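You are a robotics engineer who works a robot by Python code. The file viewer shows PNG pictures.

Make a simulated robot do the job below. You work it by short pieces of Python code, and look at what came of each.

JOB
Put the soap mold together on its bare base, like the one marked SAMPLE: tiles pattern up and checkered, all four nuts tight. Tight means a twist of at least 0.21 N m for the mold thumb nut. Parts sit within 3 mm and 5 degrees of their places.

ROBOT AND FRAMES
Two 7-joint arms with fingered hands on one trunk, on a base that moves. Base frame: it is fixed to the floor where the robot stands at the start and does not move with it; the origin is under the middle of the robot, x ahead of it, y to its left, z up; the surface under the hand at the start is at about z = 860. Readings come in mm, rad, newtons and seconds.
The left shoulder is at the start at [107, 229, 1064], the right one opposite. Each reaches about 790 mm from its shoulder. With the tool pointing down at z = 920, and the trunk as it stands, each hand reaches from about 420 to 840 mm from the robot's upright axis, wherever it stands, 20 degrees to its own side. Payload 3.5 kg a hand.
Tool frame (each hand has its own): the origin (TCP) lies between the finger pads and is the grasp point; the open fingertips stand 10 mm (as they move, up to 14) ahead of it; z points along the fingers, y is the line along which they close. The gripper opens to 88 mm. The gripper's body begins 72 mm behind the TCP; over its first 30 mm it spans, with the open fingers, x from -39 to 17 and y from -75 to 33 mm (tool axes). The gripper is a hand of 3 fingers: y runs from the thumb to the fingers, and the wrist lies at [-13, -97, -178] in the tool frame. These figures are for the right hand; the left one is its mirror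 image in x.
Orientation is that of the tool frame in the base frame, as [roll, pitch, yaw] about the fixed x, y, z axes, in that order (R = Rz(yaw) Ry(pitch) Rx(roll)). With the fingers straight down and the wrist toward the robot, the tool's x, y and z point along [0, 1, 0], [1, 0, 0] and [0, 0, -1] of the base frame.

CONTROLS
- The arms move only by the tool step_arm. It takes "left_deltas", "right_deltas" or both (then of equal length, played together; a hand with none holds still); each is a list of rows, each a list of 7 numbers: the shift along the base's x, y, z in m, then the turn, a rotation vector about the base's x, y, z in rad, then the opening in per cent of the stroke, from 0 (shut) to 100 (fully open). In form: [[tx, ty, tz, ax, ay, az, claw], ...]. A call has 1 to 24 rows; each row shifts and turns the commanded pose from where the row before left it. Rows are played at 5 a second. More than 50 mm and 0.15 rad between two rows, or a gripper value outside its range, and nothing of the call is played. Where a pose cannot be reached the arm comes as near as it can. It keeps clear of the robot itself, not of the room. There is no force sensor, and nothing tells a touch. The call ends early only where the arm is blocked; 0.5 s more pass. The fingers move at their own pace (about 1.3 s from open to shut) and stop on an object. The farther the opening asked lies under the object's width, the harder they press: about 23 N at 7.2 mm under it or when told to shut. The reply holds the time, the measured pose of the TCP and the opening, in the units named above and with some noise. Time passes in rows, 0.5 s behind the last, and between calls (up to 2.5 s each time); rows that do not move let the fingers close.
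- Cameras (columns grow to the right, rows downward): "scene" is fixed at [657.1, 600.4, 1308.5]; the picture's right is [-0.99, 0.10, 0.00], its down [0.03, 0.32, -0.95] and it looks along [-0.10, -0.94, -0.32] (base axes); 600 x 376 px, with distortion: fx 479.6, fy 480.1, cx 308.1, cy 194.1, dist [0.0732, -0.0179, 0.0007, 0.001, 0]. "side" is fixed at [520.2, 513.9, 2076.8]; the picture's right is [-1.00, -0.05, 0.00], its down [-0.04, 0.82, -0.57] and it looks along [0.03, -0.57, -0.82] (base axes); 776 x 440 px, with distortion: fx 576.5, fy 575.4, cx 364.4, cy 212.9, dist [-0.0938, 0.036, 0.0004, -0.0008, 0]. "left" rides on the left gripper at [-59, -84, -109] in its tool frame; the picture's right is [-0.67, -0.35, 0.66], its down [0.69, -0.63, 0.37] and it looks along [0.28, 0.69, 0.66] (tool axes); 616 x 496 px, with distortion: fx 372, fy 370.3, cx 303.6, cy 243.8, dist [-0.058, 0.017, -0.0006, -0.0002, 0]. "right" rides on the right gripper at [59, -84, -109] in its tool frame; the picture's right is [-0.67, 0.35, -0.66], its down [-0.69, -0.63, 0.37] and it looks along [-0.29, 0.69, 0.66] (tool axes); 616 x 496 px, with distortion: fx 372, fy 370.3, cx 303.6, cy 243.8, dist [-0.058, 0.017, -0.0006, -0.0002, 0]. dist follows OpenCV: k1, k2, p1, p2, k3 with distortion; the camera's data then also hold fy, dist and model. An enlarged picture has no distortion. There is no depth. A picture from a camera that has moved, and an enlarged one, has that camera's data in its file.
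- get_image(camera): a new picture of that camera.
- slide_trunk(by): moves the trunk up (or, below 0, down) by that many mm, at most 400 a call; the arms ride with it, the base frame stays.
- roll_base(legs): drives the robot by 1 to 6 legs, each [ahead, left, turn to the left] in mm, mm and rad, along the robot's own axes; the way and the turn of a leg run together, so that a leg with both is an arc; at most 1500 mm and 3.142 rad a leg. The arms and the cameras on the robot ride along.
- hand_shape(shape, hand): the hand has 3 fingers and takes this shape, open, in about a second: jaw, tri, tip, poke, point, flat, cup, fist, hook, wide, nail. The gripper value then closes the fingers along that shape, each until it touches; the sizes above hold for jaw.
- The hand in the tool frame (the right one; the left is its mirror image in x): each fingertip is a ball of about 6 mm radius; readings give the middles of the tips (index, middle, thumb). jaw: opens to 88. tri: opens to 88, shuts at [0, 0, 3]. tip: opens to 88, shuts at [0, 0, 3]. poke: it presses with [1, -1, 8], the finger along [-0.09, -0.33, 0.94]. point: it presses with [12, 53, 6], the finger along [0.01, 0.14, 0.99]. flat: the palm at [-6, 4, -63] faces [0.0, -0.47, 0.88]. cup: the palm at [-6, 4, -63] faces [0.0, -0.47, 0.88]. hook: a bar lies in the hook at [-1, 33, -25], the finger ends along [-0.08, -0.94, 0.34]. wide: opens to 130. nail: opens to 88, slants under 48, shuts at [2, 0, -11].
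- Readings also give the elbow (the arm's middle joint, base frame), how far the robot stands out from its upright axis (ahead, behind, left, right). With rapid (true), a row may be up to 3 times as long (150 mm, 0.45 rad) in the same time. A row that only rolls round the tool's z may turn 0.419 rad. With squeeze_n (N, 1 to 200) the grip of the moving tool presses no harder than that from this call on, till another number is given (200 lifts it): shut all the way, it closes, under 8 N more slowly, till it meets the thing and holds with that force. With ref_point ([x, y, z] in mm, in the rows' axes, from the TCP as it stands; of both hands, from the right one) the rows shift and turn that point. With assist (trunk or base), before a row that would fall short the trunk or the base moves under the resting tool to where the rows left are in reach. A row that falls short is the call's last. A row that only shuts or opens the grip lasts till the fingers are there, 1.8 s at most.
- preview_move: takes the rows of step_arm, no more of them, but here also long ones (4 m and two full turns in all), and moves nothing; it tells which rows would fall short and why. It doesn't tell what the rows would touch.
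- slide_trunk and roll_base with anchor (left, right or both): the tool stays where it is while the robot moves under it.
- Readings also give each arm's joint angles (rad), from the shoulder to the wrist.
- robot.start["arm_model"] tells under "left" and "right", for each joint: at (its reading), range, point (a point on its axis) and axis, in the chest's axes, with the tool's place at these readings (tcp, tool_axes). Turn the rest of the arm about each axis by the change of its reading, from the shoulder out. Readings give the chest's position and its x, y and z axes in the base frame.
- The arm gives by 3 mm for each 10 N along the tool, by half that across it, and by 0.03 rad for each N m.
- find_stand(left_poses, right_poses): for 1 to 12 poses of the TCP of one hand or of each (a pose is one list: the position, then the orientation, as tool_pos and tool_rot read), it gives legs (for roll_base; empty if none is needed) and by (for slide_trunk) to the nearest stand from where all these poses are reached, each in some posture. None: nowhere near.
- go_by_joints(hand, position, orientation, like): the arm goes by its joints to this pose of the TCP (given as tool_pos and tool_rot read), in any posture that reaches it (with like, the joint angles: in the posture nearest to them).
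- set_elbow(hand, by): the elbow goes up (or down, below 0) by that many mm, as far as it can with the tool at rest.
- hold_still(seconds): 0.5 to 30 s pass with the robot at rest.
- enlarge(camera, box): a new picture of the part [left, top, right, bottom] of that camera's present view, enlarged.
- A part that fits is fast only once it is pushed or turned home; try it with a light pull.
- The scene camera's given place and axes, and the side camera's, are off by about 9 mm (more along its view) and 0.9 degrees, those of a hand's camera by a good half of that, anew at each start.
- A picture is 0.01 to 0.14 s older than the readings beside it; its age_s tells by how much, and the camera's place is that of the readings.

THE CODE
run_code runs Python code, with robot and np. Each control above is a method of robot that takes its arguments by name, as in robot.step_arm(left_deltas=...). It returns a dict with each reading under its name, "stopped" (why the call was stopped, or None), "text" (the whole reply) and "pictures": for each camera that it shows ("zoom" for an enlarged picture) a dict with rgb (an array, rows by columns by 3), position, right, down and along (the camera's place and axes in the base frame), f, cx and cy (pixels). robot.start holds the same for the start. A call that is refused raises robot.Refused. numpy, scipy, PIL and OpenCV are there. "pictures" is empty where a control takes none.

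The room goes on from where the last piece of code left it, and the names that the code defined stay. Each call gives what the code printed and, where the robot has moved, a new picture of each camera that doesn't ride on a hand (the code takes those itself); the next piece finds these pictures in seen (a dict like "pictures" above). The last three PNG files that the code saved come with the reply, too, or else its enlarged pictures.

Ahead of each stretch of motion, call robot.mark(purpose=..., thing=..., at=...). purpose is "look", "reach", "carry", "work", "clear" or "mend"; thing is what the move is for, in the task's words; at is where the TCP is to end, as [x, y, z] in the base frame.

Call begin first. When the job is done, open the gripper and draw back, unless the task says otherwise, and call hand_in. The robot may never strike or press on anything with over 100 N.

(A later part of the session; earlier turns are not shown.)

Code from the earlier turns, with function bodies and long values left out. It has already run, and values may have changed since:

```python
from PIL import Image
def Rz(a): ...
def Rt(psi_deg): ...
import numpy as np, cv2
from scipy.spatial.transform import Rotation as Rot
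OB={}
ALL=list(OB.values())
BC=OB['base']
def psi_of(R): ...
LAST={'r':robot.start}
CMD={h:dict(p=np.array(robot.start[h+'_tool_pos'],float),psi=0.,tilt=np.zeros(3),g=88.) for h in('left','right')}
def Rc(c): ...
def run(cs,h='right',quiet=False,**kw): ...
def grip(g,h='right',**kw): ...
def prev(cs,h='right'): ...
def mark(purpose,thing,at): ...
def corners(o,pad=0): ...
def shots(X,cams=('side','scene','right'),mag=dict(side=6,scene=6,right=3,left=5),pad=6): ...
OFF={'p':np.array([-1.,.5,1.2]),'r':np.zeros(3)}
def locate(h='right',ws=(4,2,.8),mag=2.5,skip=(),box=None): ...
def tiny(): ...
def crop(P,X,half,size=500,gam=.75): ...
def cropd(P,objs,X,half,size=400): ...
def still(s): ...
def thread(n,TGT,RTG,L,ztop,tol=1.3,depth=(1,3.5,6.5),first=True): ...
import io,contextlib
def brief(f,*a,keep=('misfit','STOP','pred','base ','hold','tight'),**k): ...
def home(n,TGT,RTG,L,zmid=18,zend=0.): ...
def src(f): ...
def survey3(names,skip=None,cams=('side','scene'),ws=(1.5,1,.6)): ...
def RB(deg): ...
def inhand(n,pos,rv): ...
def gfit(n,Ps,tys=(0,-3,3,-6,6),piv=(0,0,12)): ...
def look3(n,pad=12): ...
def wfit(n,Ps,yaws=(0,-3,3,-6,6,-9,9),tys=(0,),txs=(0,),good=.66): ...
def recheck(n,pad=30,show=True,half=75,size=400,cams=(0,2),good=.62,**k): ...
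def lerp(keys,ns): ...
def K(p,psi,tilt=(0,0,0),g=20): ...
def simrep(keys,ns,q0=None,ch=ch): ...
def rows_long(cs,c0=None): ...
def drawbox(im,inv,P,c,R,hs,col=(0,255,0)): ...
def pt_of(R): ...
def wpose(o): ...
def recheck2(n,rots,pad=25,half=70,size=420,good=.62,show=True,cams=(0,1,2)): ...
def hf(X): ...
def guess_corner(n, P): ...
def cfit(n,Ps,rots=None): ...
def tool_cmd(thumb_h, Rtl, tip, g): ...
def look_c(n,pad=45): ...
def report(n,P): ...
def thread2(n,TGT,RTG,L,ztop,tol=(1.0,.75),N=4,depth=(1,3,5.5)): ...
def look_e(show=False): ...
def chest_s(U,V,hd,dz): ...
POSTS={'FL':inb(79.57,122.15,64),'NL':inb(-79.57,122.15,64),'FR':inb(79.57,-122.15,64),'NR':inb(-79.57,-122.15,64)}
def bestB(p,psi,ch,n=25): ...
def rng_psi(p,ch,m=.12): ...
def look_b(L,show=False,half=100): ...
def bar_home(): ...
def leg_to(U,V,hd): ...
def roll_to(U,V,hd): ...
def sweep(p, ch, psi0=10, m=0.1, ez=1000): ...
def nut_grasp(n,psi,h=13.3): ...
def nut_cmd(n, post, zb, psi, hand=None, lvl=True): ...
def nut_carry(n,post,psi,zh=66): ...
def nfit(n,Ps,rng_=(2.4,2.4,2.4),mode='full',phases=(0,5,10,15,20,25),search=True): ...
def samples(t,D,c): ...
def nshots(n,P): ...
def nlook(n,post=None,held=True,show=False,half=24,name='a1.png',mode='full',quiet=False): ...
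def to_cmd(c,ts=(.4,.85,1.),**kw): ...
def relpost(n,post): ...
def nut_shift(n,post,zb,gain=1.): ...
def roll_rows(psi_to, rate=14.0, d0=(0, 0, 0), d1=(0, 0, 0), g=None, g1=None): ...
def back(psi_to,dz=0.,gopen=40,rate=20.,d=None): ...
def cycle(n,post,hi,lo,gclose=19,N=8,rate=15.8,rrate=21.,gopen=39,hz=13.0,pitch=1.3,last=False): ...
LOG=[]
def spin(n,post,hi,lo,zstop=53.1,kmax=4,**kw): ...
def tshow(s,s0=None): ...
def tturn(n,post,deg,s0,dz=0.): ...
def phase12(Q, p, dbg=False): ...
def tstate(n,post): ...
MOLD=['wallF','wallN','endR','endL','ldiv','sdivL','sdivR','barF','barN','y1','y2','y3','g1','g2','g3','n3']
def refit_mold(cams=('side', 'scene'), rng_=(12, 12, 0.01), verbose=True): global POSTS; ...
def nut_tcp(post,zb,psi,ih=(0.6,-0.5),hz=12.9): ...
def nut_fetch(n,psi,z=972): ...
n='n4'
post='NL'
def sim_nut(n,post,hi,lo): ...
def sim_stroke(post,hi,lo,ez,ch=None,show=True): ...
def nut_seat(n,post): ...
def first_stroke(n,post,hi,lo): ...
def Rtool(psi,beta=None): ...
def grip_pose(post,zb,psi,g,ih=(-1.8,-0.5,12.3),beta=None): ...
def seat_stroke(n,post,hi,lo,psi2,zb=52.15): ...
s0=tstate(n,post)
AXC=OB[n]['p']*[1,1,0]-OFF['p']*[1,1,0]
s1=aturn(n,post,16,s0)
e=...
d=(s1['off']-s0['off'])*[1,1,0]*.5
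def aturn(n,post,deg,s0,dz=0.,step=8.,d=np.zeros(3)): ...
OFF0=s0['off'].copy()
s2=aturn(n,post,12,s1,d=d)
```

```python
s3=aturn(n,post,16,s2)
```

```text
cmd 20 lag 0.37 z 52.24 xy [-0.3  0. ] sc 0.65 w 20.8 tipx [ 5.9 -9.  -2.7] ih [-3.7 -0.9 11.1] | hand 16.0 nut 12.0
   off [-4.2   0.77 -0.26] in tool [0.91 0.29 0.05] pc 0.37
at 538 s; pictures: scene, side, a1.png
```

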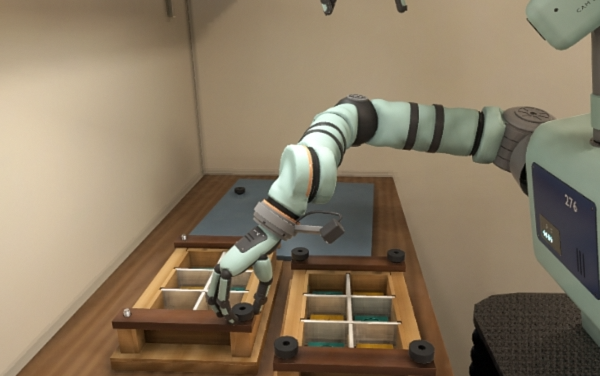

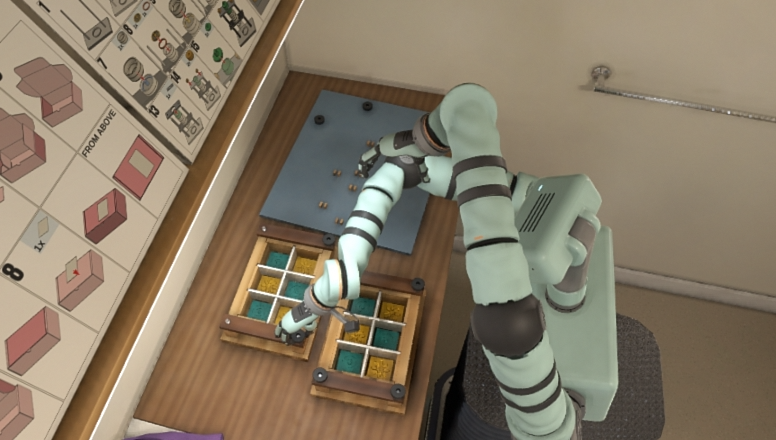

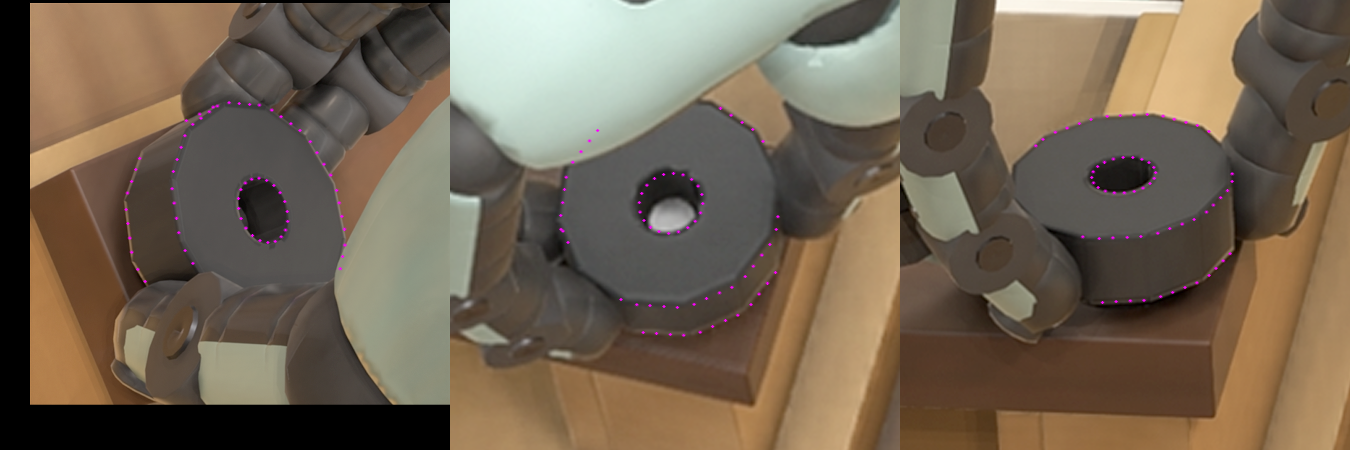

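```python
s4=aturn(n,post,16,s3,d=Rt(s3['cmd'])@[0.3,0,0])
```

```text
cmd 4 lag 0.05 z 52.09 xy [-0.8 -0.5] sc 0.27 w 12.2 tipx [ 4.6 -9.5 10.5] ih [-7.5 -5.1 10.3] | hand 16.0 nut 3.0
   off [-0.76  4.12 -1.03] in tool [4.05 3.69 0.82] pc 0.11
at 539 s; pictures: scene, side, a1.png
```

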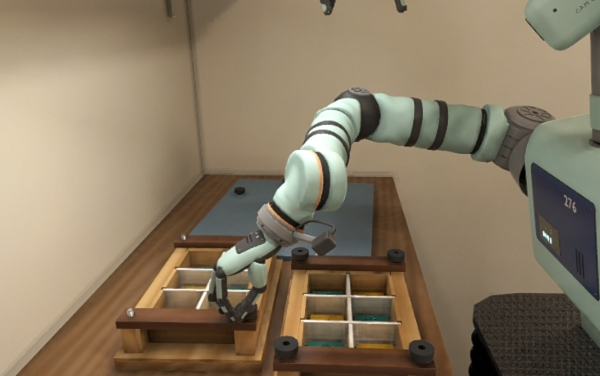

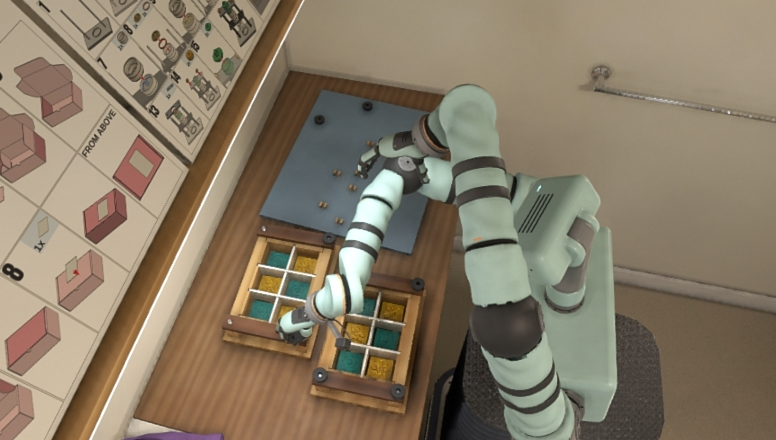

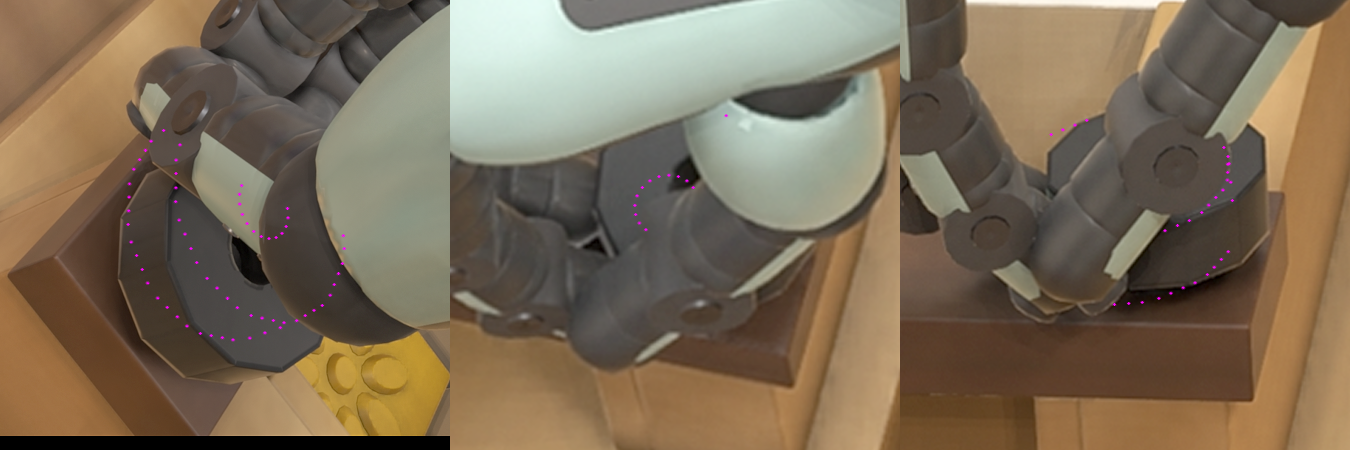

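```python
if 'n4' not in MOLD: MOLD.append('n4')
OB['n4']['p']=POSTS['NL']+[0,0,52.15-64]
mark('mend','thumb nut',POSTS[post]+[0,0,0.5])
r=grip(46);print(r['right_fingertips'])
Pb=refit_mold()
s5=tstate(n,post);tshow(s5);print(s5['ph'],s5['pc'],s5['off'],'prev phases',[x['ph'] for x in(s0,s1,s2,s3)])
Image.fromarray(np.hstack([cropd(Q,[OB[n]],OB[n]['p']+[0,0,7],30,450) for Q in s5['Ps']])).save('a1.png')
```

```text
t540.4 p [688.9  51.7 944.9] err [-3.76 -0.13  1.28] rot [ 0.8  -0.04 -0.04] w 46.4 q [ 1.92  0.48 -1.44  1.54  1.5  -1.48  1.82] elb [ 514. -144. 1156.] 
[[5.5, 29.3, 3.6], [-8.5, 27.5, 3.1], [-0.2, -30.1, 1.3]]
base [741.91 -87.92 880.  ] -7.91 moved [-3.93 -2.33  0.  ] 2.10 sc 0.71
cmd 4 lag -0.17 z 52.17 xy [ 0.  -0.3] sc 0.66 w 46.4 tipx [ 5.5 -8.5 -0.2] ih [-8.  -9.8 12.9]
5.0 0.5478440162474638 [-3.99  0.39  1.89] prev phases [np.float64(15.5), np.float64(10.0), np.float64(26.5), np.float64(14.5)]
at 540 s; pictures: scene, side, a1.png
```

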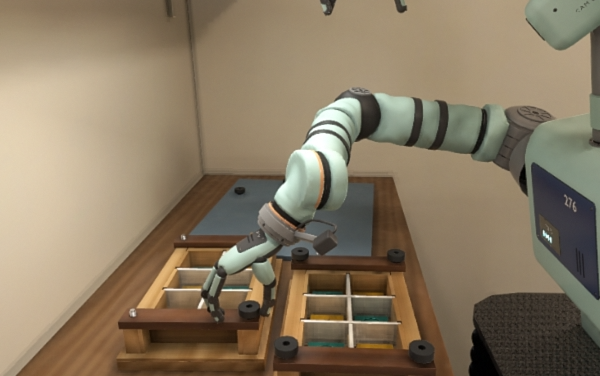

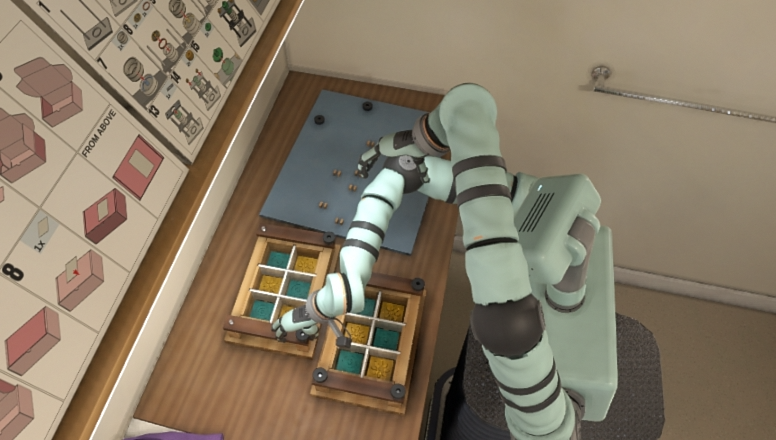

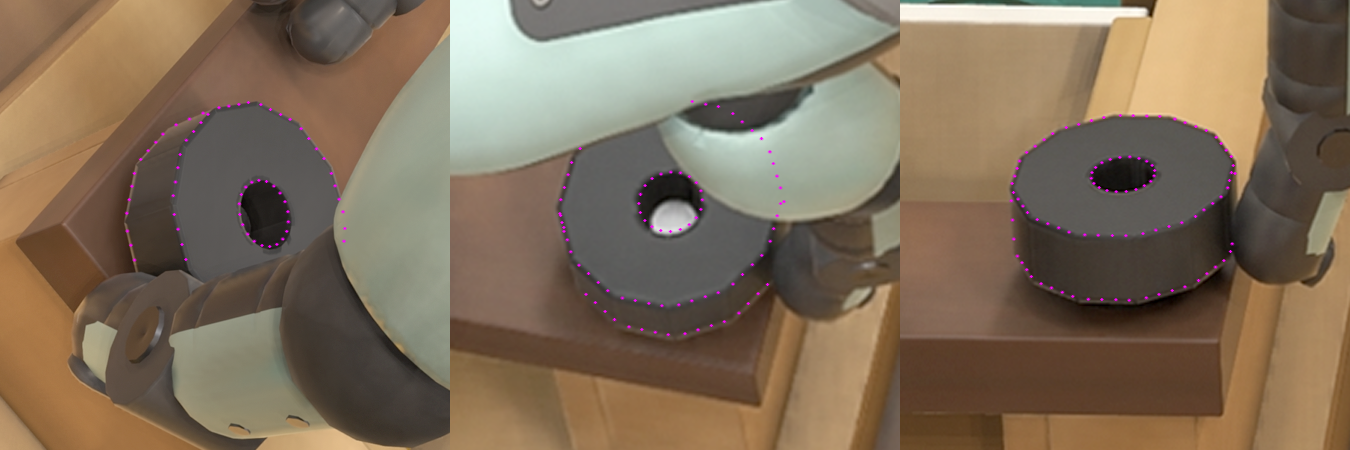

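```python
def rd(k=12):
    out=[]
    for i in range(k):
        r=robot.get_image(camera='scene')
        if 'right_tool_rot' not in r: print(list(r.keys()));return None
        R=Rot.from_euler('xyz',r['right_tool_rot']).as_matrix()
        out.append([r['t'],*r['right_tool_pos'],psi_of(R),r['right_fingertips'][2][0]])
    return np.array(out)
a=rd(10);print(a)
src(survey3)
print([k for k in OB])
tiny()
```

```text
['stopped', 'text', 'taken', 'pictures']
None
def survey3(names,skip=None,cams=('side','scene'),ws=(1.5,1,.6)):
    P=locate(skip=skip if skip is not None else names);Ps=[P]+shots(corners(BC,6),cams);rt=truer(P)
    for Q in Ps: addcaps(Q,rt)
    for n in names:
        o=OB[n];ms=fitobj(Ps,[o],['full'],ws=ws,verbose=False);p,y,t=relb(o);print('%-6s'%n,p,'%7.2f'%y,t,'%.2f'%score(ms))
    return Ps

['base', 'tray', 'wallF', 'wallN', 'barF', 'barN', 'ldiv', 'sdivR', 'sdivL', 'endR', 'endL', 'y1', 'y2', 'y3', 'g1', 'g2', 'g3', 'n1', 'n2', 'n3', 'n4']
at 540 s; pictures: none, as the robot has not moved
```

```python
r_=robot.preview_move(right_deltas=[[0,0,0,0,0,0,46]]);print(list(r_.keys()),r_['text'][:300])
print([o['n'] for o in ALL])
Pb=shots(np.vstack([corners(BC,40)]+[corners(o,10) for o in ALL if o['n'].startswith('S')][:3]),('side','scene'))
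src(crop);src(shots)
```

```text
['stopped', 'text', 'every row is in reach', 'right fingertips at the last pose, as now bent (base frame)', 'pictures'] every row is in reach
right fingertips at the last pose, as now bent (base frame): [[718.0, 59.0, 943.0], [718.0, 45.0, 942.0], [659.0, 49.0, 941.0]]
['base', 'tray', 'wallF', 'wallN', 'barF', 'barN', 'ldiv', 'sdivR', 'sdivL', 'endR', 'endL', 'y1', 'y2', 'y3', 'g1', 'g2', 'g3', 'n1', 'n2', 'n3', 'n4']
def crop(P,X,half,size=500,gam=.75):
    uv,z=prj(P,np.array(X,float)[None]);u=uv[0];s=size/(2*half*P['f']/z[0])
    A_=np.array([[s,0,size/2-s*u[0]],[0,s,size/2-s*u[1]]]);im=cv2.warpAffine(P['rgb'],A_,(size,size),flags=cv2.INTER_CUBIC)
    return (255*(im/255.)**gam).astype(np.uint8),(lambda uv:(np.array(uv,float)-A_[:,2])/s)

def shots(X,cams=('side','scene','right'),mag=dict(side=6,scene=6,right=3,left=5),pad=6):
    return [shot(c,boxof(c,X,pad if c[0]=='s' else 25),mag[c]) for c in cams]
at 540 s; pictures: scene, side, 4290_zoom.png, 4291_zoom.png, 4292_zoom.png
```

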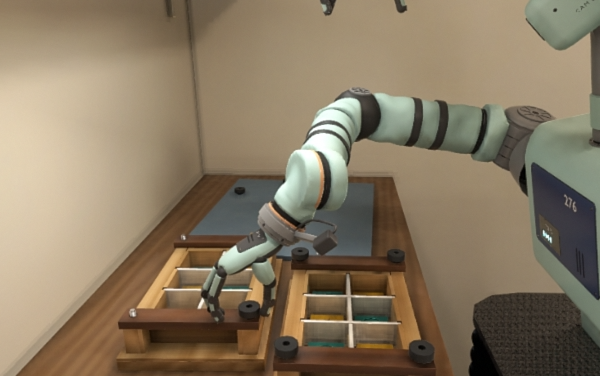

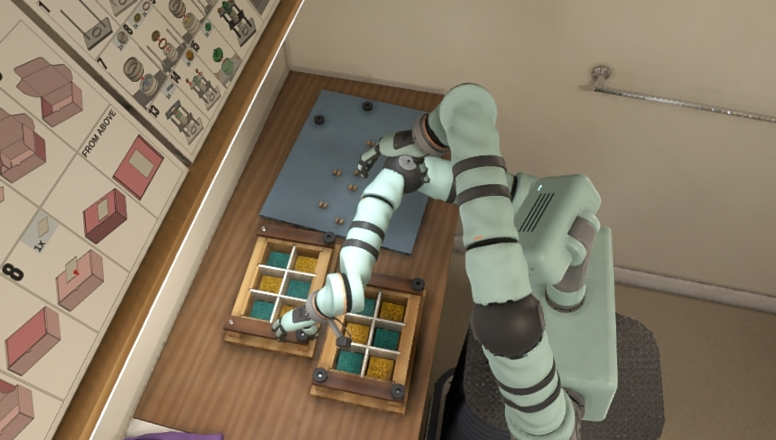

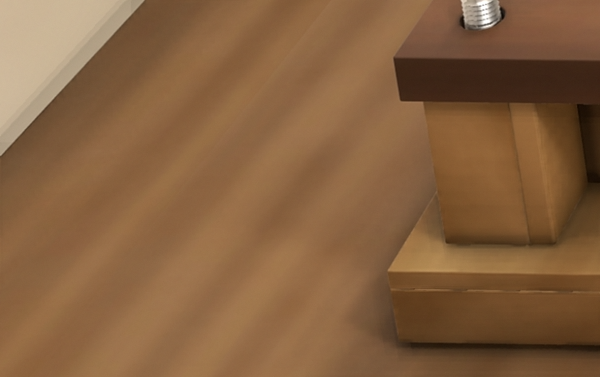

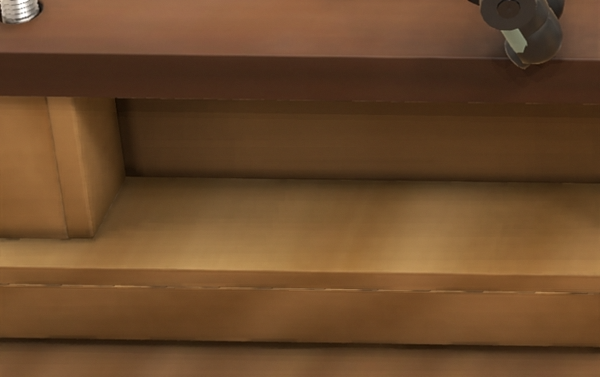

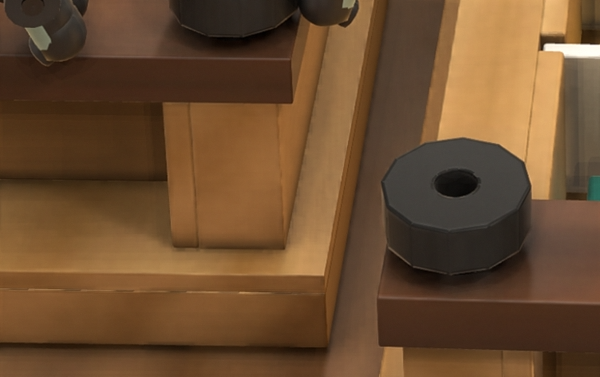

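```python
OFF['p']=np.array([-3.9,0.3,0.6]);OFF['r']=np.array([0.3,0.4,0.])
IH=(0.5,-0.5,12.3)
def regrip_rows(post,psi2,g=36,zb=52.15,kpos=3,ih=None):
    c0=CMD['right'];k=max(kpos,int(np.ceil(abs(psi2-c0['psi'])/8.)));cs=[]
    for i in range(1,k+1):
        ps=c0['psi']+(psi2-c0['psi'])*i/k;c=grip_pose(post,zb,ps,c0['g'] if i<k else g,ih=ih or IH);f=min(1,i/kpos)
        cs.append(dict(c,p=c0['p']+(c['p']-c0['p'])*f,tilt=c0['tilt']+(c['tilt']-c0['tilt'])*max(f,i/k)))
    return cs
cs=regrip_rows(post,48.,kpos=2)
for c in cs: print(c)
assert prev(cs)
mark('mend','thumb nut',cs[-1]['p']+OFF['p'])
r=run(cs);s6=tstate(n,post);tshow(s6);print(s6['ph'],s6['pc'],s6['off'])
Image.fromarray(np.hstack([cropd(Q,[OB[n]],OB[n]['p']+[0,0,7],30,450) for Q in s6['Ps']])).save('a1.png')
```

```text
{'p': array([688.38,  47.4 , 943.75]), 'psi': 11.372684793688352, 'tilt': array([-0.  , -0.04, -0.  ]), 'g': 46}
{'p': array([684.15,  43.04, 943.87]), 'psi': 18.703277183790057, 'tilt': array([ 0.01, -0.05, -0.  ]), 'g': 46}
{'p': array([684.19,  43.11, 943.87]), 'psi': 26.033508906900153, 'tilt': array([ 0.01, -0.05, -0.  ]), 'g': 46}
{'p': array([684.22,  43.19, 943.87]), 'psi': 33.363365311639825, 'tilt': array([ 0.02, -0.04, -0.  ]), 'g': 46}
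{'p': array([684.24,  43.27, 943.87]), 'psi': 40.692840696957944, 'tilt': array([ 0.02, -0.04, -0.  ]), 'g': 46}
{'p': array([684.25,  43.35, 943.87]), 'psi': 48.02193779675658, 'tilt': array([ 0.03, -0.04, -0.  ]), 'g': 36}
6 every row is in reach
t542.1 p [680.6  44.  944.9] err [-3.65  0.65  1.03] rot [ 0.7   0.42 -0.15] w 33.8 q [ 1.74  0.62 -1.26  1.55  1.67 -1.08  0.68] elb [ 517. -201. 1117.] 
cmd 48 lag -0.34 z 52.14 xy [-0.1 -0.2] sc 0.65 w 33.8 tipx [ 5.3 -9.2  0.8] ih [ 1.  -1.9 11.5]
6.0 0.47597589771704657 [-2.84  0.74 -0.19]
at 542 s; pictures: scene, side, a1.png
```

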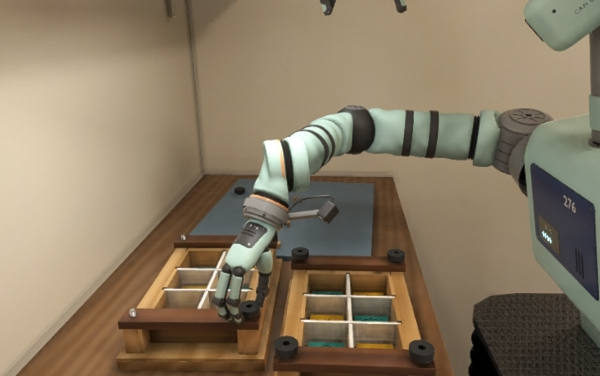

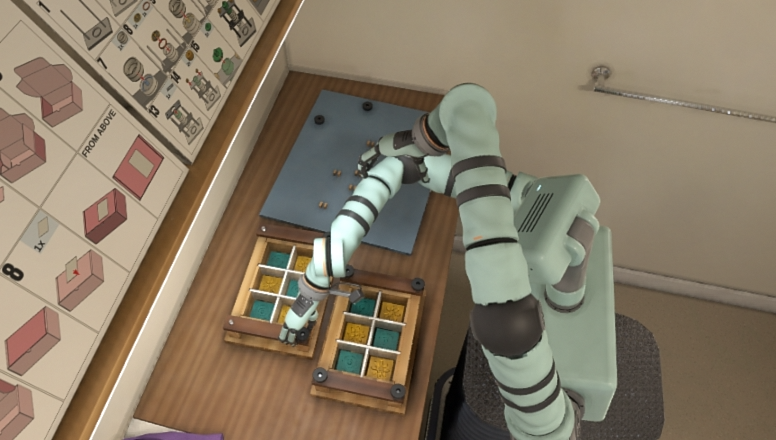

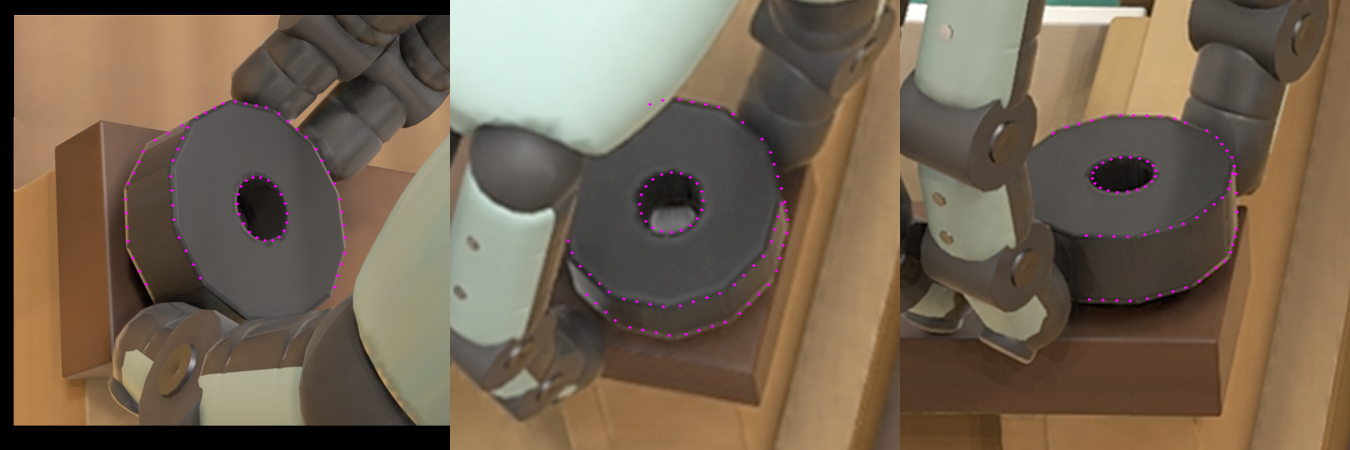

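```python
def rawlag():
    r=LAST['r'];R=Rot.from_euler('xyz',r['right_tool_rot']).as_matrix()
    return np.degrees(Rot.from_matrix(R@Rc(CMD['right']).T).as_rotvec()),np.array(r['right_tool_pos'])-CMD['right']['p']
def aturn(n,post,deg,s0,dz=0.,step=8.,d=np.zeros(3),pre=None):
    c=CMD['right'];k=int(np.ceil(deg/step));ax=AXC;cs=[]
    if pre is not None: c=dict(c,g=pre);cs=[c]
    for i in range(1,k+1):
        a=-np.radians(deg*i/k);Q=Rz(a)
        cs.append(dict(c,psi=c['psi']-deg*i/k,tilt=Q@c['tilt'],p=ax+Q@(c['p']+d*i/k-ax)-[0,0,dz*i/k]))
    r=run(cs,quiet=True,squeeze_n=200);s=tstate(n,post);tshow(s,s0);s['raw']=rawlag()
    print('   raw rot',s['raw'][0],'pos err',s['raw'][1],'give in tool',(Rt(s['cmd']).T@(s['raw'][1]-RAW0[1])).round(2),'tips',s['tips'].tolist(),'ph',s['ph'],'pc %.2f'%s['pc'])
    Image.fromarray(np.hstack([cropd(Q,[OB[n]],OB[n]['p']+[0,0,7],30,450) for Q in s['Ps']])).save('a1.png');return s
RAW0=rawlag();print(RAW0)
AXC=OB[n]['p']-s6['off'];AXC[2]=CMD['right']['p'][2]
mark('work','thumb nut',POSTS[post]+[0,0,0.5])
s7=aturn(n,post,16,s6,pre=10)
```

```text
(array([ 0.7 ,  0.42, -0.15]), array([-3.65,  0.65,  1.03]))
cmd 32 lag -0.09 z 51.76 xy [-0.2 -0.7] sc 0.69 w 20.4 tipx [  7.3 -10.1  -3.5] ih [ 0.3 -1.3 11.8] | hand 16.0 nut 0.0
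   raw rot [0.97 0.26 0.15] pos err [-3.77  0.22  1.13] give in tool [-0.3  -0.33 -0.1 ] tips [[7.3, 15.7, 3.0], [-10.1, 14.7, 2.0], [-3.5, -17.9, 2.4]] ph 6.0 pc 0.43
at 544 s; pictures: scene, side, a1.png
```

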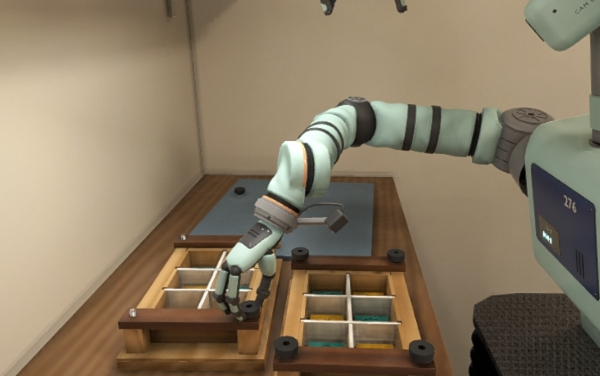

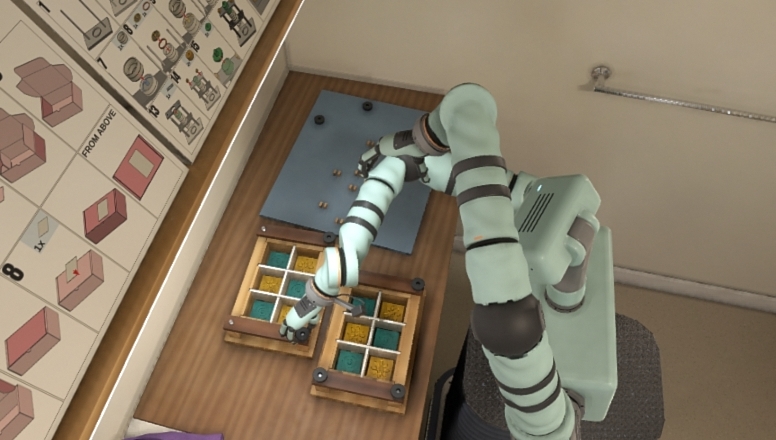

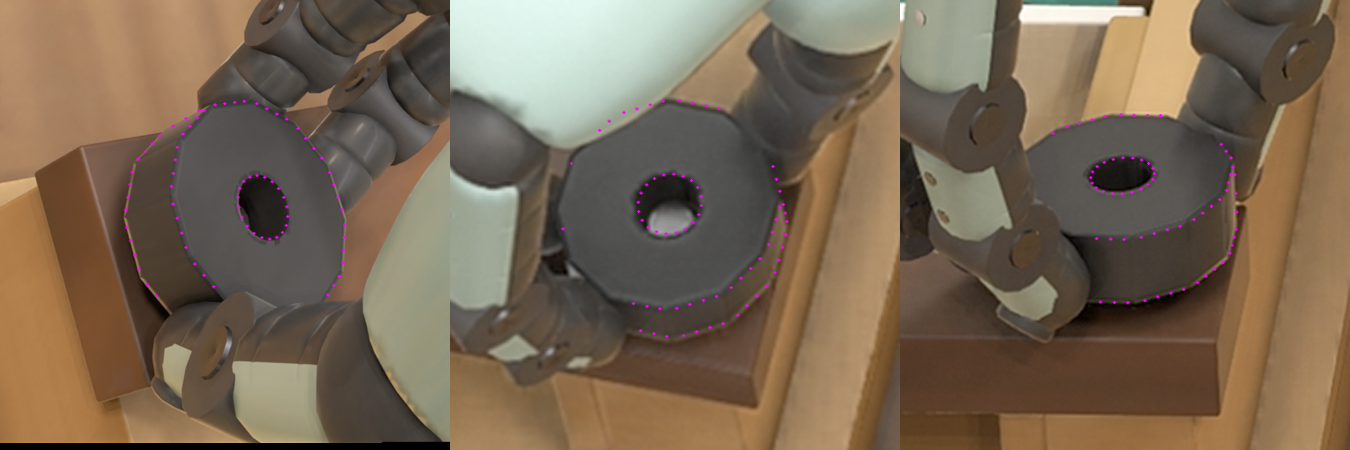

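```python
s8=aturn(n,post,8,s7)
```

```text
cmd 24 lag -0.09 z 52.14 xy [-0.1 -0.3] sc 0.67 w 20.2 tipx [  7.3 -10.1  -3.5] ih [ 0.1 -0.5 12.6] | hand 8.0 nut 7.0
   raw rot [0.6  0.44 0.02] pos err [-3.83  0.35  1.33] give in tool [-0.2  -0.28 -0.3 ] tips [[7.3, 15.7, 3.0], [-10.1, 14.7, 2.0], [-3.5, -17.9, 2.4]] ph 29.0 pc 0.41
at 544 s; pictures: scene, side, a1.png
```

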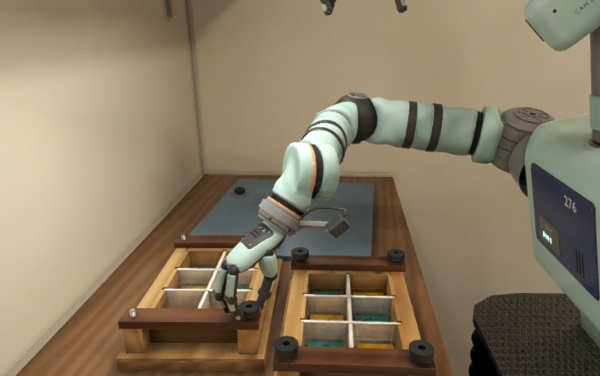

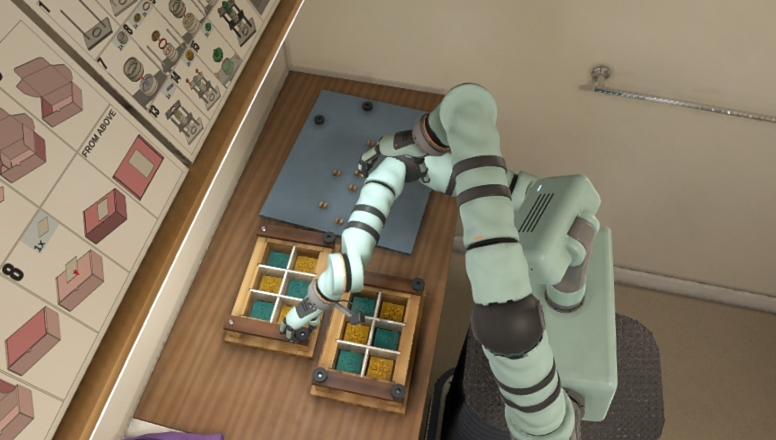

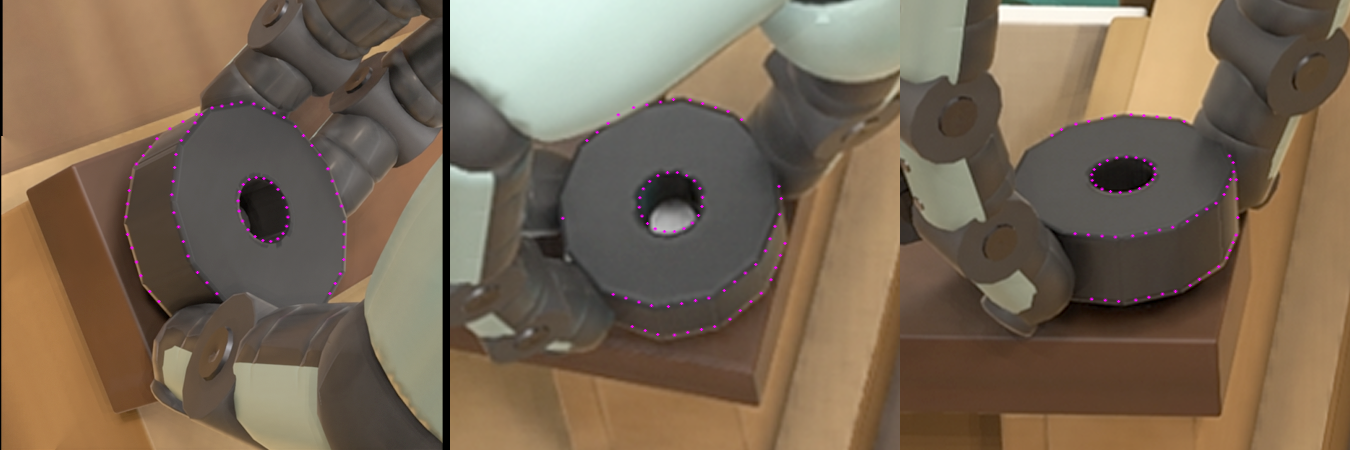

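```python
s9=aturn(n,post,16,s8)
```

```text
cmd 8 lag 0.31 z 52.08 xy [ 0.1 -0.3] sc 0.70 w 20.2 tipx [  5.9 -10.1  -2.7] ih [ 0.3 -0.3 12.9] | hand 16.0 nut 13.5
   raw rot [ 0.88 -0.23  0.43] pos err [-3.85  0.39  1.23] give in tool [-0.23 -0.23 -0.2 ] tips [[5.9, 16.2, 3.1], [-10.1, 14.7, 2.0], [-2.7, -18.0, 2.7]] ph 15.5 pc 0.45
at 545 s; pictures: scene, side, a1.png
```

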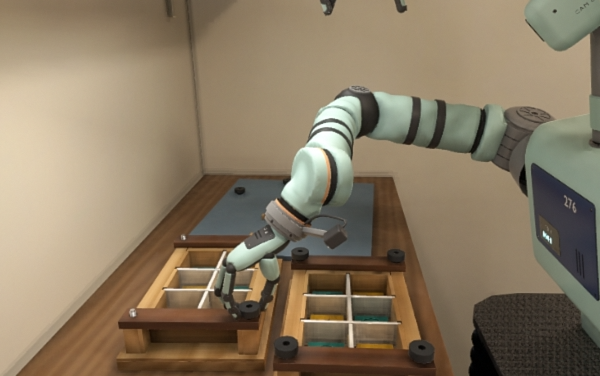

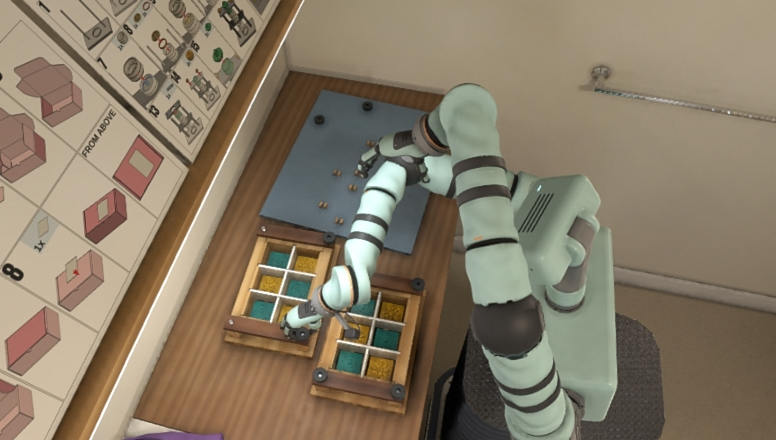

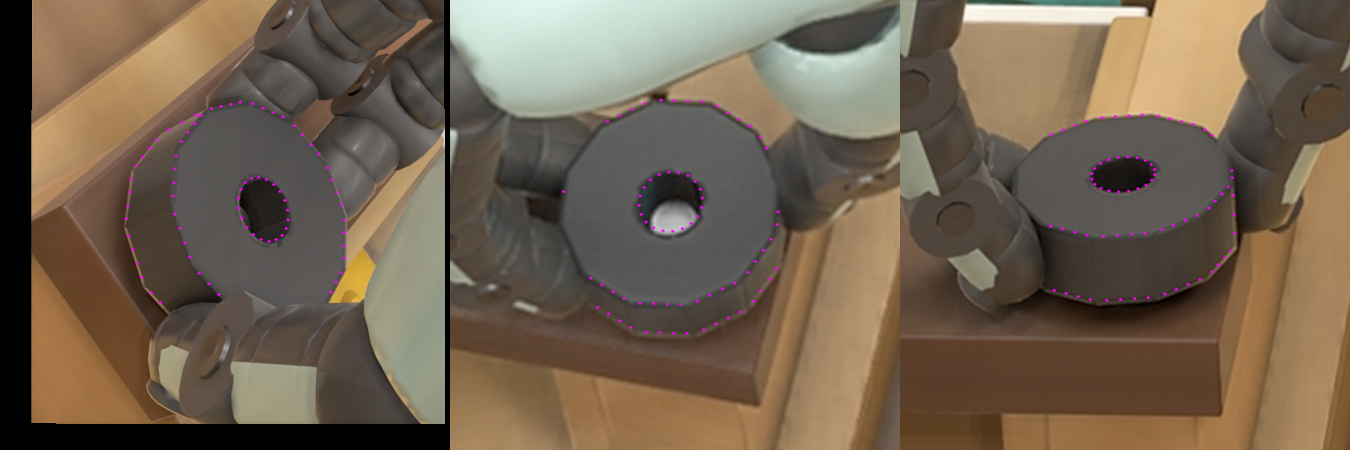

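```python
s10=aturn(n,post,16,s9)
```

```text
cmd -8 lag 0.30 z 51.53 xy [ 0.6 -0.2] sc 0.62 w 19.7 tipx [ 2.5 -8.8  0.9] ih [ 5.  -0.1 13.1] | hand 16.0 nut 13.0
   raw rot [ 0.64 -0.27  0.11] pos err [-4.06 -3.94  0.53] give in tool [-4.6   0.23  0.5 ] tips [[2.5, 17.2, 2.6], [-8.8, 12.0, 0.9], [0.9, -18.0, 2.2]] ph 2.5 pc 0.40
at 546 s; pictures: scene, side, a1.png
```

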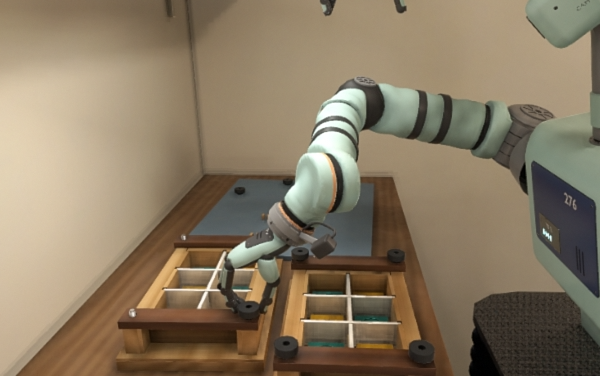

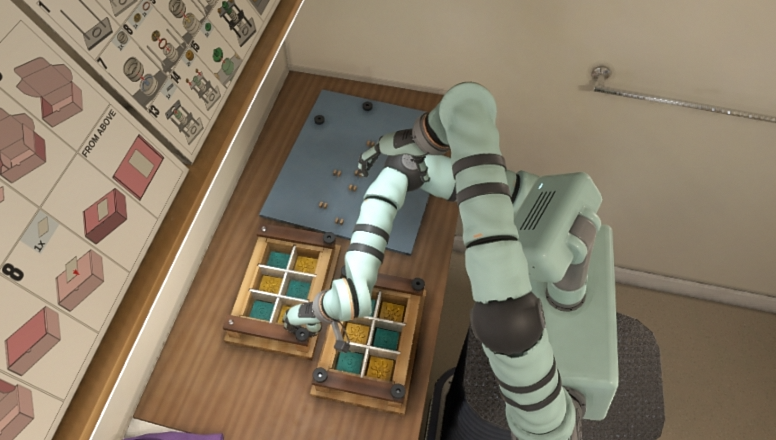

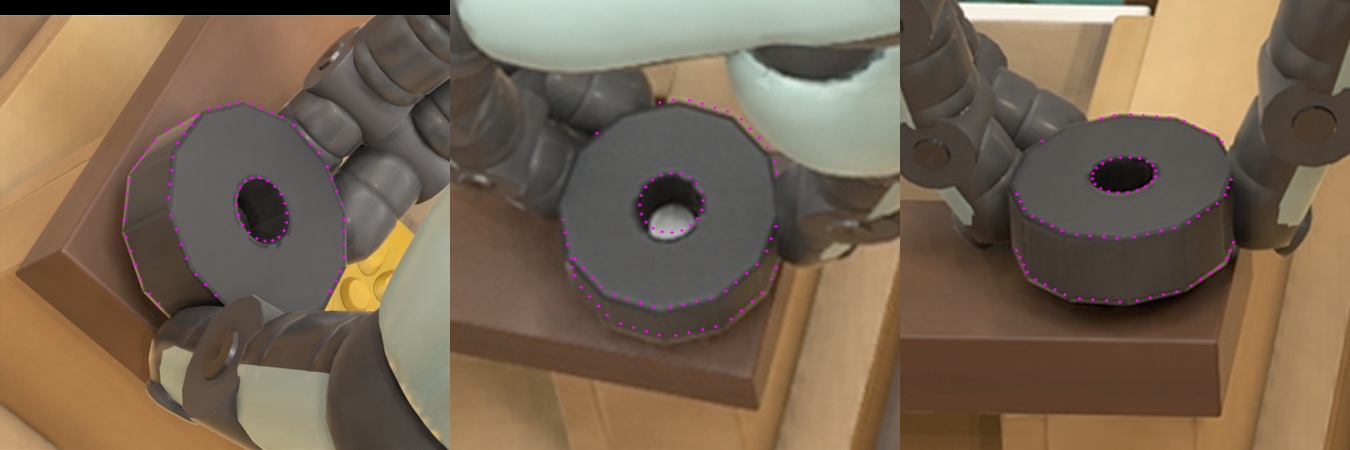

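```python
print(LAST['r']['text']);print(CMD['right'],s10['off'])
for e in LOG[-9:]: print(e['t'],e['right_tool_pos'],e['right_joint angles'],e['right_elbow'],e['chest position'],e['chest axes'][2],e["right joints allow a turn about the tool's z of"])
print([j['range'] for j in robot.start['arm_model']['right']['joints']] if 'joints' in robot.start['arm_model']['right'] else robot.start['arm_model']['right'])
```

```text
t: 546.1
left_tool_pos: [505.0, -90.3, 1325.8]
left_tool_rot: [-3.138, -0.003, 1.422]
left_width: 87.7
left_shape: jaw
left_fingertips: [[-4.6, 48.4, 2.4], [9.7, 49.9, 2.6], [0.9, -50.1, 0.3]]
left_joint angles: [2.943, 0.539, -1.682, 1.121, -1.679, 1.998, -2.656]
left_elbow: [354.6, 200.0, 1395.4]
right_tool_pos: [679.7, 37.9, 944.4]
right_tool_rot: [3.094, -0.003, 1.433]
right_width: 19.7
right_shape: jaw
right_fingertips: [[2.5, 17.2, 2.6], [-8.8, 12.0, 0.9], [0.9, -18.0, 2.2]]
right_joint angles: [1.991, 0.466, -1.529, 1.573, 1.578, -1.599, 2.107]
right_elbow: [475.0, -222.8, 1174.6]
right joints allow a turn about the tool's z of: [0.873, -2.443]
trunk travel left (down, up): [-172.0, 282.0]
robot x, y, heading: [127.5, 47.7, -0.152]
stands out: [598.0, 257.0, 285.0, 304.0]
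chest position: [157.5, 41.2, 1093.9]
chest axes: [[0.9669, -0.145, -0.2099], [0.1487, 0.9889, 0.0023], [0.2072, -0.0334, 0.9777]]
{'p': array([683.76,  41.84, 943.87]), 'psi': -7.978062203243418, 'tilt': array([-0.01, -0.04, -0.  ]), 'g': 10} [-4.42 -3.05  0.77]
536.8 [685.6, 50.7, 944.4] [1.782, 0.578, -1.307, 1.541, 1.555, -1.161, 0.995] [476.0, -271.3, 1124.3] [158.3, 42.3, 1092.1] [0.2091, -0.032, 0.9774] [1.745, -1.396]
537.6 [687.4, 51.9, 943.2] [1.847, 0.546, -1.375, 1.573, 1.47, -1.295, 1.428] [476.1, -258.7, 1139.4] [158.2, 42.7, 1092.1] [0.209, -0.0317, 0.9774] [1.396, -1.745]
538.5 [690.6, 55.7, 943.7] [1.922, 0.478, -1.443, 1.543, 1.499, -1.478, 1.819] [478.8, -230.5, 1157.8] [161.0, 45.6, 1091.5] [0.2111, -0.0302, 0.977] [1.047, -1.92]
540.4 [688.9, 51.7, 944.9] [1.923, 0.482, -1.443, 1.545, 1.504, -1.482, 1.82] [479.3, -233.9, 1156.5] [159.7, 41.8, 1091.6] [0.2097, -0.0318, 0.9772] [1.047, -1.92]
542.1 [680.6, 44.0, 944.9] [1.74, 0.625, -1.265, 1.546, 1.67, -1.084, 0.675] [472.2, -291.4, 1117.4] [159.3, 41.7, 1091.4] [0.2111, -0.032, 0.9769] [1.92, -1.396]
543.7 [680.5, 43.1, 945.0] [1.805, 0.62, -1.344, 1.621, 1.497, -1.164, 1.15] [471.3, -281.6, 1131.6] [158.9, 41.7, 1091.4] [0.2107, -0.032, 0.977] [1.745, -1.745]
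544.3 [680.4, 43.0, 945.2] [1.841, 0.599, -1.379, 1.634, 1.466, -1.25, 1.372] [471.8, -272.9, 1141.3] [158.8, 41.8, 1091.4] [0.2106, -0.032, 0.9771] [1.571, -1.745]
545.1 [680.2, 42.6, 945.1] [1.909, 0.548, -1.443, 1.637, 1.466, -1.426, 1.766] [476.8, -254.4, 1153.9] [159.0, 42.1, 1091.4] [0.2108, -0.0317, 0.977] [1.222, -2.094]
546.1 [679.7, 37.9, 944.4] [1.991, 0.466, -1.529, 1.573, 1.578, -1.599, 2.107] [475.0, -222.8, 1174.6] [157.5, 41.2, 1093.9] [0.2072, -0.0334, 0.9777] [0.873, -2.443]
{'at': [-0.36774, 1.72543, 1.62961, 1.85284, 2.67018, -2.337, 1.30376], 'range': [[-1.15192, 2.96706], [-0.40143, 2.56563], [-2.56563, 2.56563], [0.03491, 2.51327], [-2.86234, 2.86234], [-2.86234, 2.86234], [-3.00197, 3.00197]], 'point': [[36.7, -171.0, 0.9], [29.5, -238.0, 2.3], [24.7, -327.0, 17.2], [22.1, -530.5, 79.2], [50.5, -519.1, 170.1], [109.0, -439.3, 337.4], [153.3, -439.4, 304.8]], 'axis': [[-0.0014, -0.9548, 0.2973], [-0.934, 0.1074, 0.3406], [-0.0531, -0.9849, 0.165], [-0.9532, 0.0992, 0.2857], [0.3007, 0.4106, 0.8608], [0.8983, -0.2277, 0.3758], [0.8047, -0.0017, -0.5937]], 'slides': [False, False, False, False, False, False, False], 'tcp': [252.6, -427.0, 194.6], 'tool_axes': [[0.0002, 1.0, -0.0026], [0.9584, 0.0006, 0.2854], [0.2854, -0.0026, -0.9584]]}
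at 546 s; pictures: none, as the robot has not moved
```

```python
A=[]
for i in range(8):
    p_=robot.get_image(camera='right')['pictures']['right'];A.append(np.r_[p_['position'],p_['right'],p_['along']])
np.set_printoptions(precision=5);print(np.array(A));np.set_printoptions(precision=2)
L=[]
for i in range(5):
    with contextlib.redirect_stdout(io.StringIO()): P=locate(skip=[n])
    L.append(np.r_[OFF['r'],OFF['p']])
print(np.array(L));tiny()
```

```text
[[ 600.2     108.9    1049.9       0.2232   -0.7079    0.67      0.6791   -0.3802   -0.6279]
 [ 600.2     108.9    1049.9       0.2232   -0.7079    0.67      0.6791   -0.3802   -0.6279]
 [ 600.2     108.9    1049.9       0.2232   -0.7079    0.67      0.6791   -0.3802   -0.6279]
 [ 600.2     108.9    1049.9       0.2232   -0.7079    0.67      0.6791   -0.3802   -0.6279]
 [ 600.2     108.9    1049.9       0.2232   -0.7079    0.67      0.6791   -0.3802   -0.6279]
 [ 600.2     108.9    1049.9       0.2232   -0.7079    0.67      0.6791   -0.3802   -0.6279]
 [ 600.2     108.9    1049.9       0.2232   -0.7079    0.67      0.6791   -0.3802   -0.6279]
 [ 600.2     108.9    1049.9       0.2232   -0.7079    0.67      0.6791   -0.3802   -0.6279]]
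[[ 0.59 -0.12  0.33 -4.42 -3.05  0.77]
 [ 0.59 -0.12  0.33 -4.42 -3.05  0.77]
 [ 0.59 -0.12  0.33 -4.42 -3.05  0.77]
 [ 0.59 -0.12  0.33 -4.42 -3.06  0.78]
 [ 0.59 -0.12  0.33 -4.42 -3.05  0.78]]
at 546 s; pictures: none, as the robot has not moved
```

```python
r=grip(44);s11=tstate(n,post);tshow(s11,s10);print(rawlag(),OFF,s11['ph'],s11['tips'].tolist())
Pb=refit_mold();tiny()
```

```text
t547.4 p [679.   42.4 945.1] err [-4.76  0.56  1.23] rot [ 0.63 -0.33 -0.18] w 44.0 q [ 1.99  0.46 -1.53  1.57  1.58 -1.6   2.11] elb [ 508. -133. 1176.] 
cmd -8 lag 0.17 z 50.99 xy [ 1.3 -0.5] sc 0.57 w 44.0 tipx [ 5.2 -9.2 -0.6] ih [ 1.8  1.1 13.4] | hand 0.0 nut 0.5
(array([ 0.63, -0.33, -0.18]), array([-4.76,  0.56,  1.23])) {'p': array([-4.53, -0.09,  0.47]), 'r': array([ 0.58, -0.16,  0.2 ])} 2.0 [[5.2, 27.9, 4.0], [-9.2, 27.5, 3.8], [-0.6, -28.7, 2.9]]
base [742.14 -86.93 880.  ] -8.39 moved [0.23 1.   0.  ] -0.48 sc 0.76
at 547 s; pictures: scene, side
```

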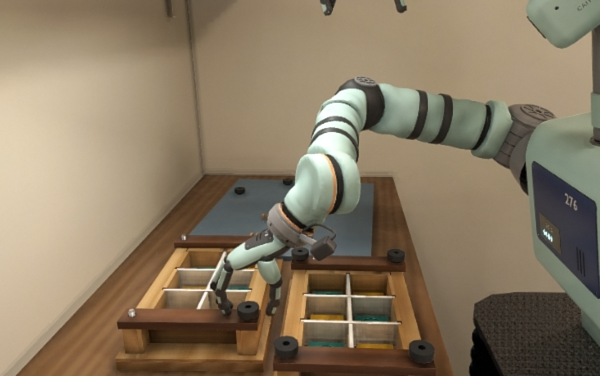

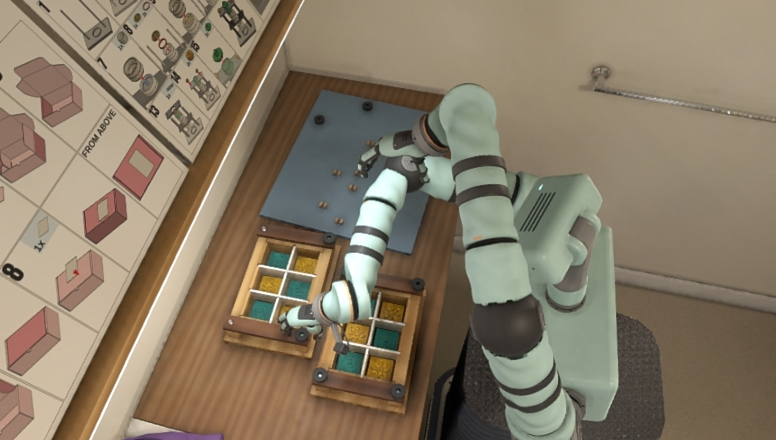

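```python
s11=tstate(n,post);tshow(s11);print(s11['ph'],OFF)
OFF['p']=np.array([-3.4,0.6,0.2]);OFF['r']=np.array([0.5,0.4,0.])
IH=(-0.8,-0.5,12.3)
cs=regrip_rows(post,45.,kpos=3)
assert prev(cs)
mark('work','thumb nut',cs[-1]['p']+OFF['p'])
r=run(cs);s12=tstate(n,post);tshow(s12);print(s12['ph'],s12['pc'],s12['off'],OFF['r']);RAW0=rawlag();print(RAW0)
Image.fromarray(np.hstack([cropd(Q,[OB[n]],OB[n]['p']+[0,0,7],30,450) for Q in s12['Ps']])).save('a1.png')
```

```text
cmd -8 lag -0.24 z 52.08 xy [ 0.1 -0.5] sc 0.66 w 44.0 tipx [ 5.2 -9.2 -0.6] ih [ 1.9  0.1 12.3]
1.5 {'p': array([-3.37,  1.32,  0.51]), 'r': array([ 0.62, -0.21, -0.21])}
7 every row is in reach
t549.5 p [680.8  46.  944.1] err [-3.36  0.55 -0.17] rot [ 0.5   0.48 -0.13] w 34.3 q [ 1.75  0.61 -1.29  1.55  1.62 -1.09  0.77] elb [ 513. -198. 1119.] 
cmd 45 lag -0.35 z 52.16 xy [-0.2 -0.4] sc 0.69 w 34.3 tipx [ 4.9 -8.8  0. ] ih [-0.9 -1.4 11.7]
2.5 0.46902477011130406 [-3.18  0.99 -0.31] [ 0.6   0.33 -0.32]
(array([ 0.5 ,  0.48, -0.13]), array([-3.36,  0.55, -0.17]))
at 549 s; pictures: scene, side, a1.png
```

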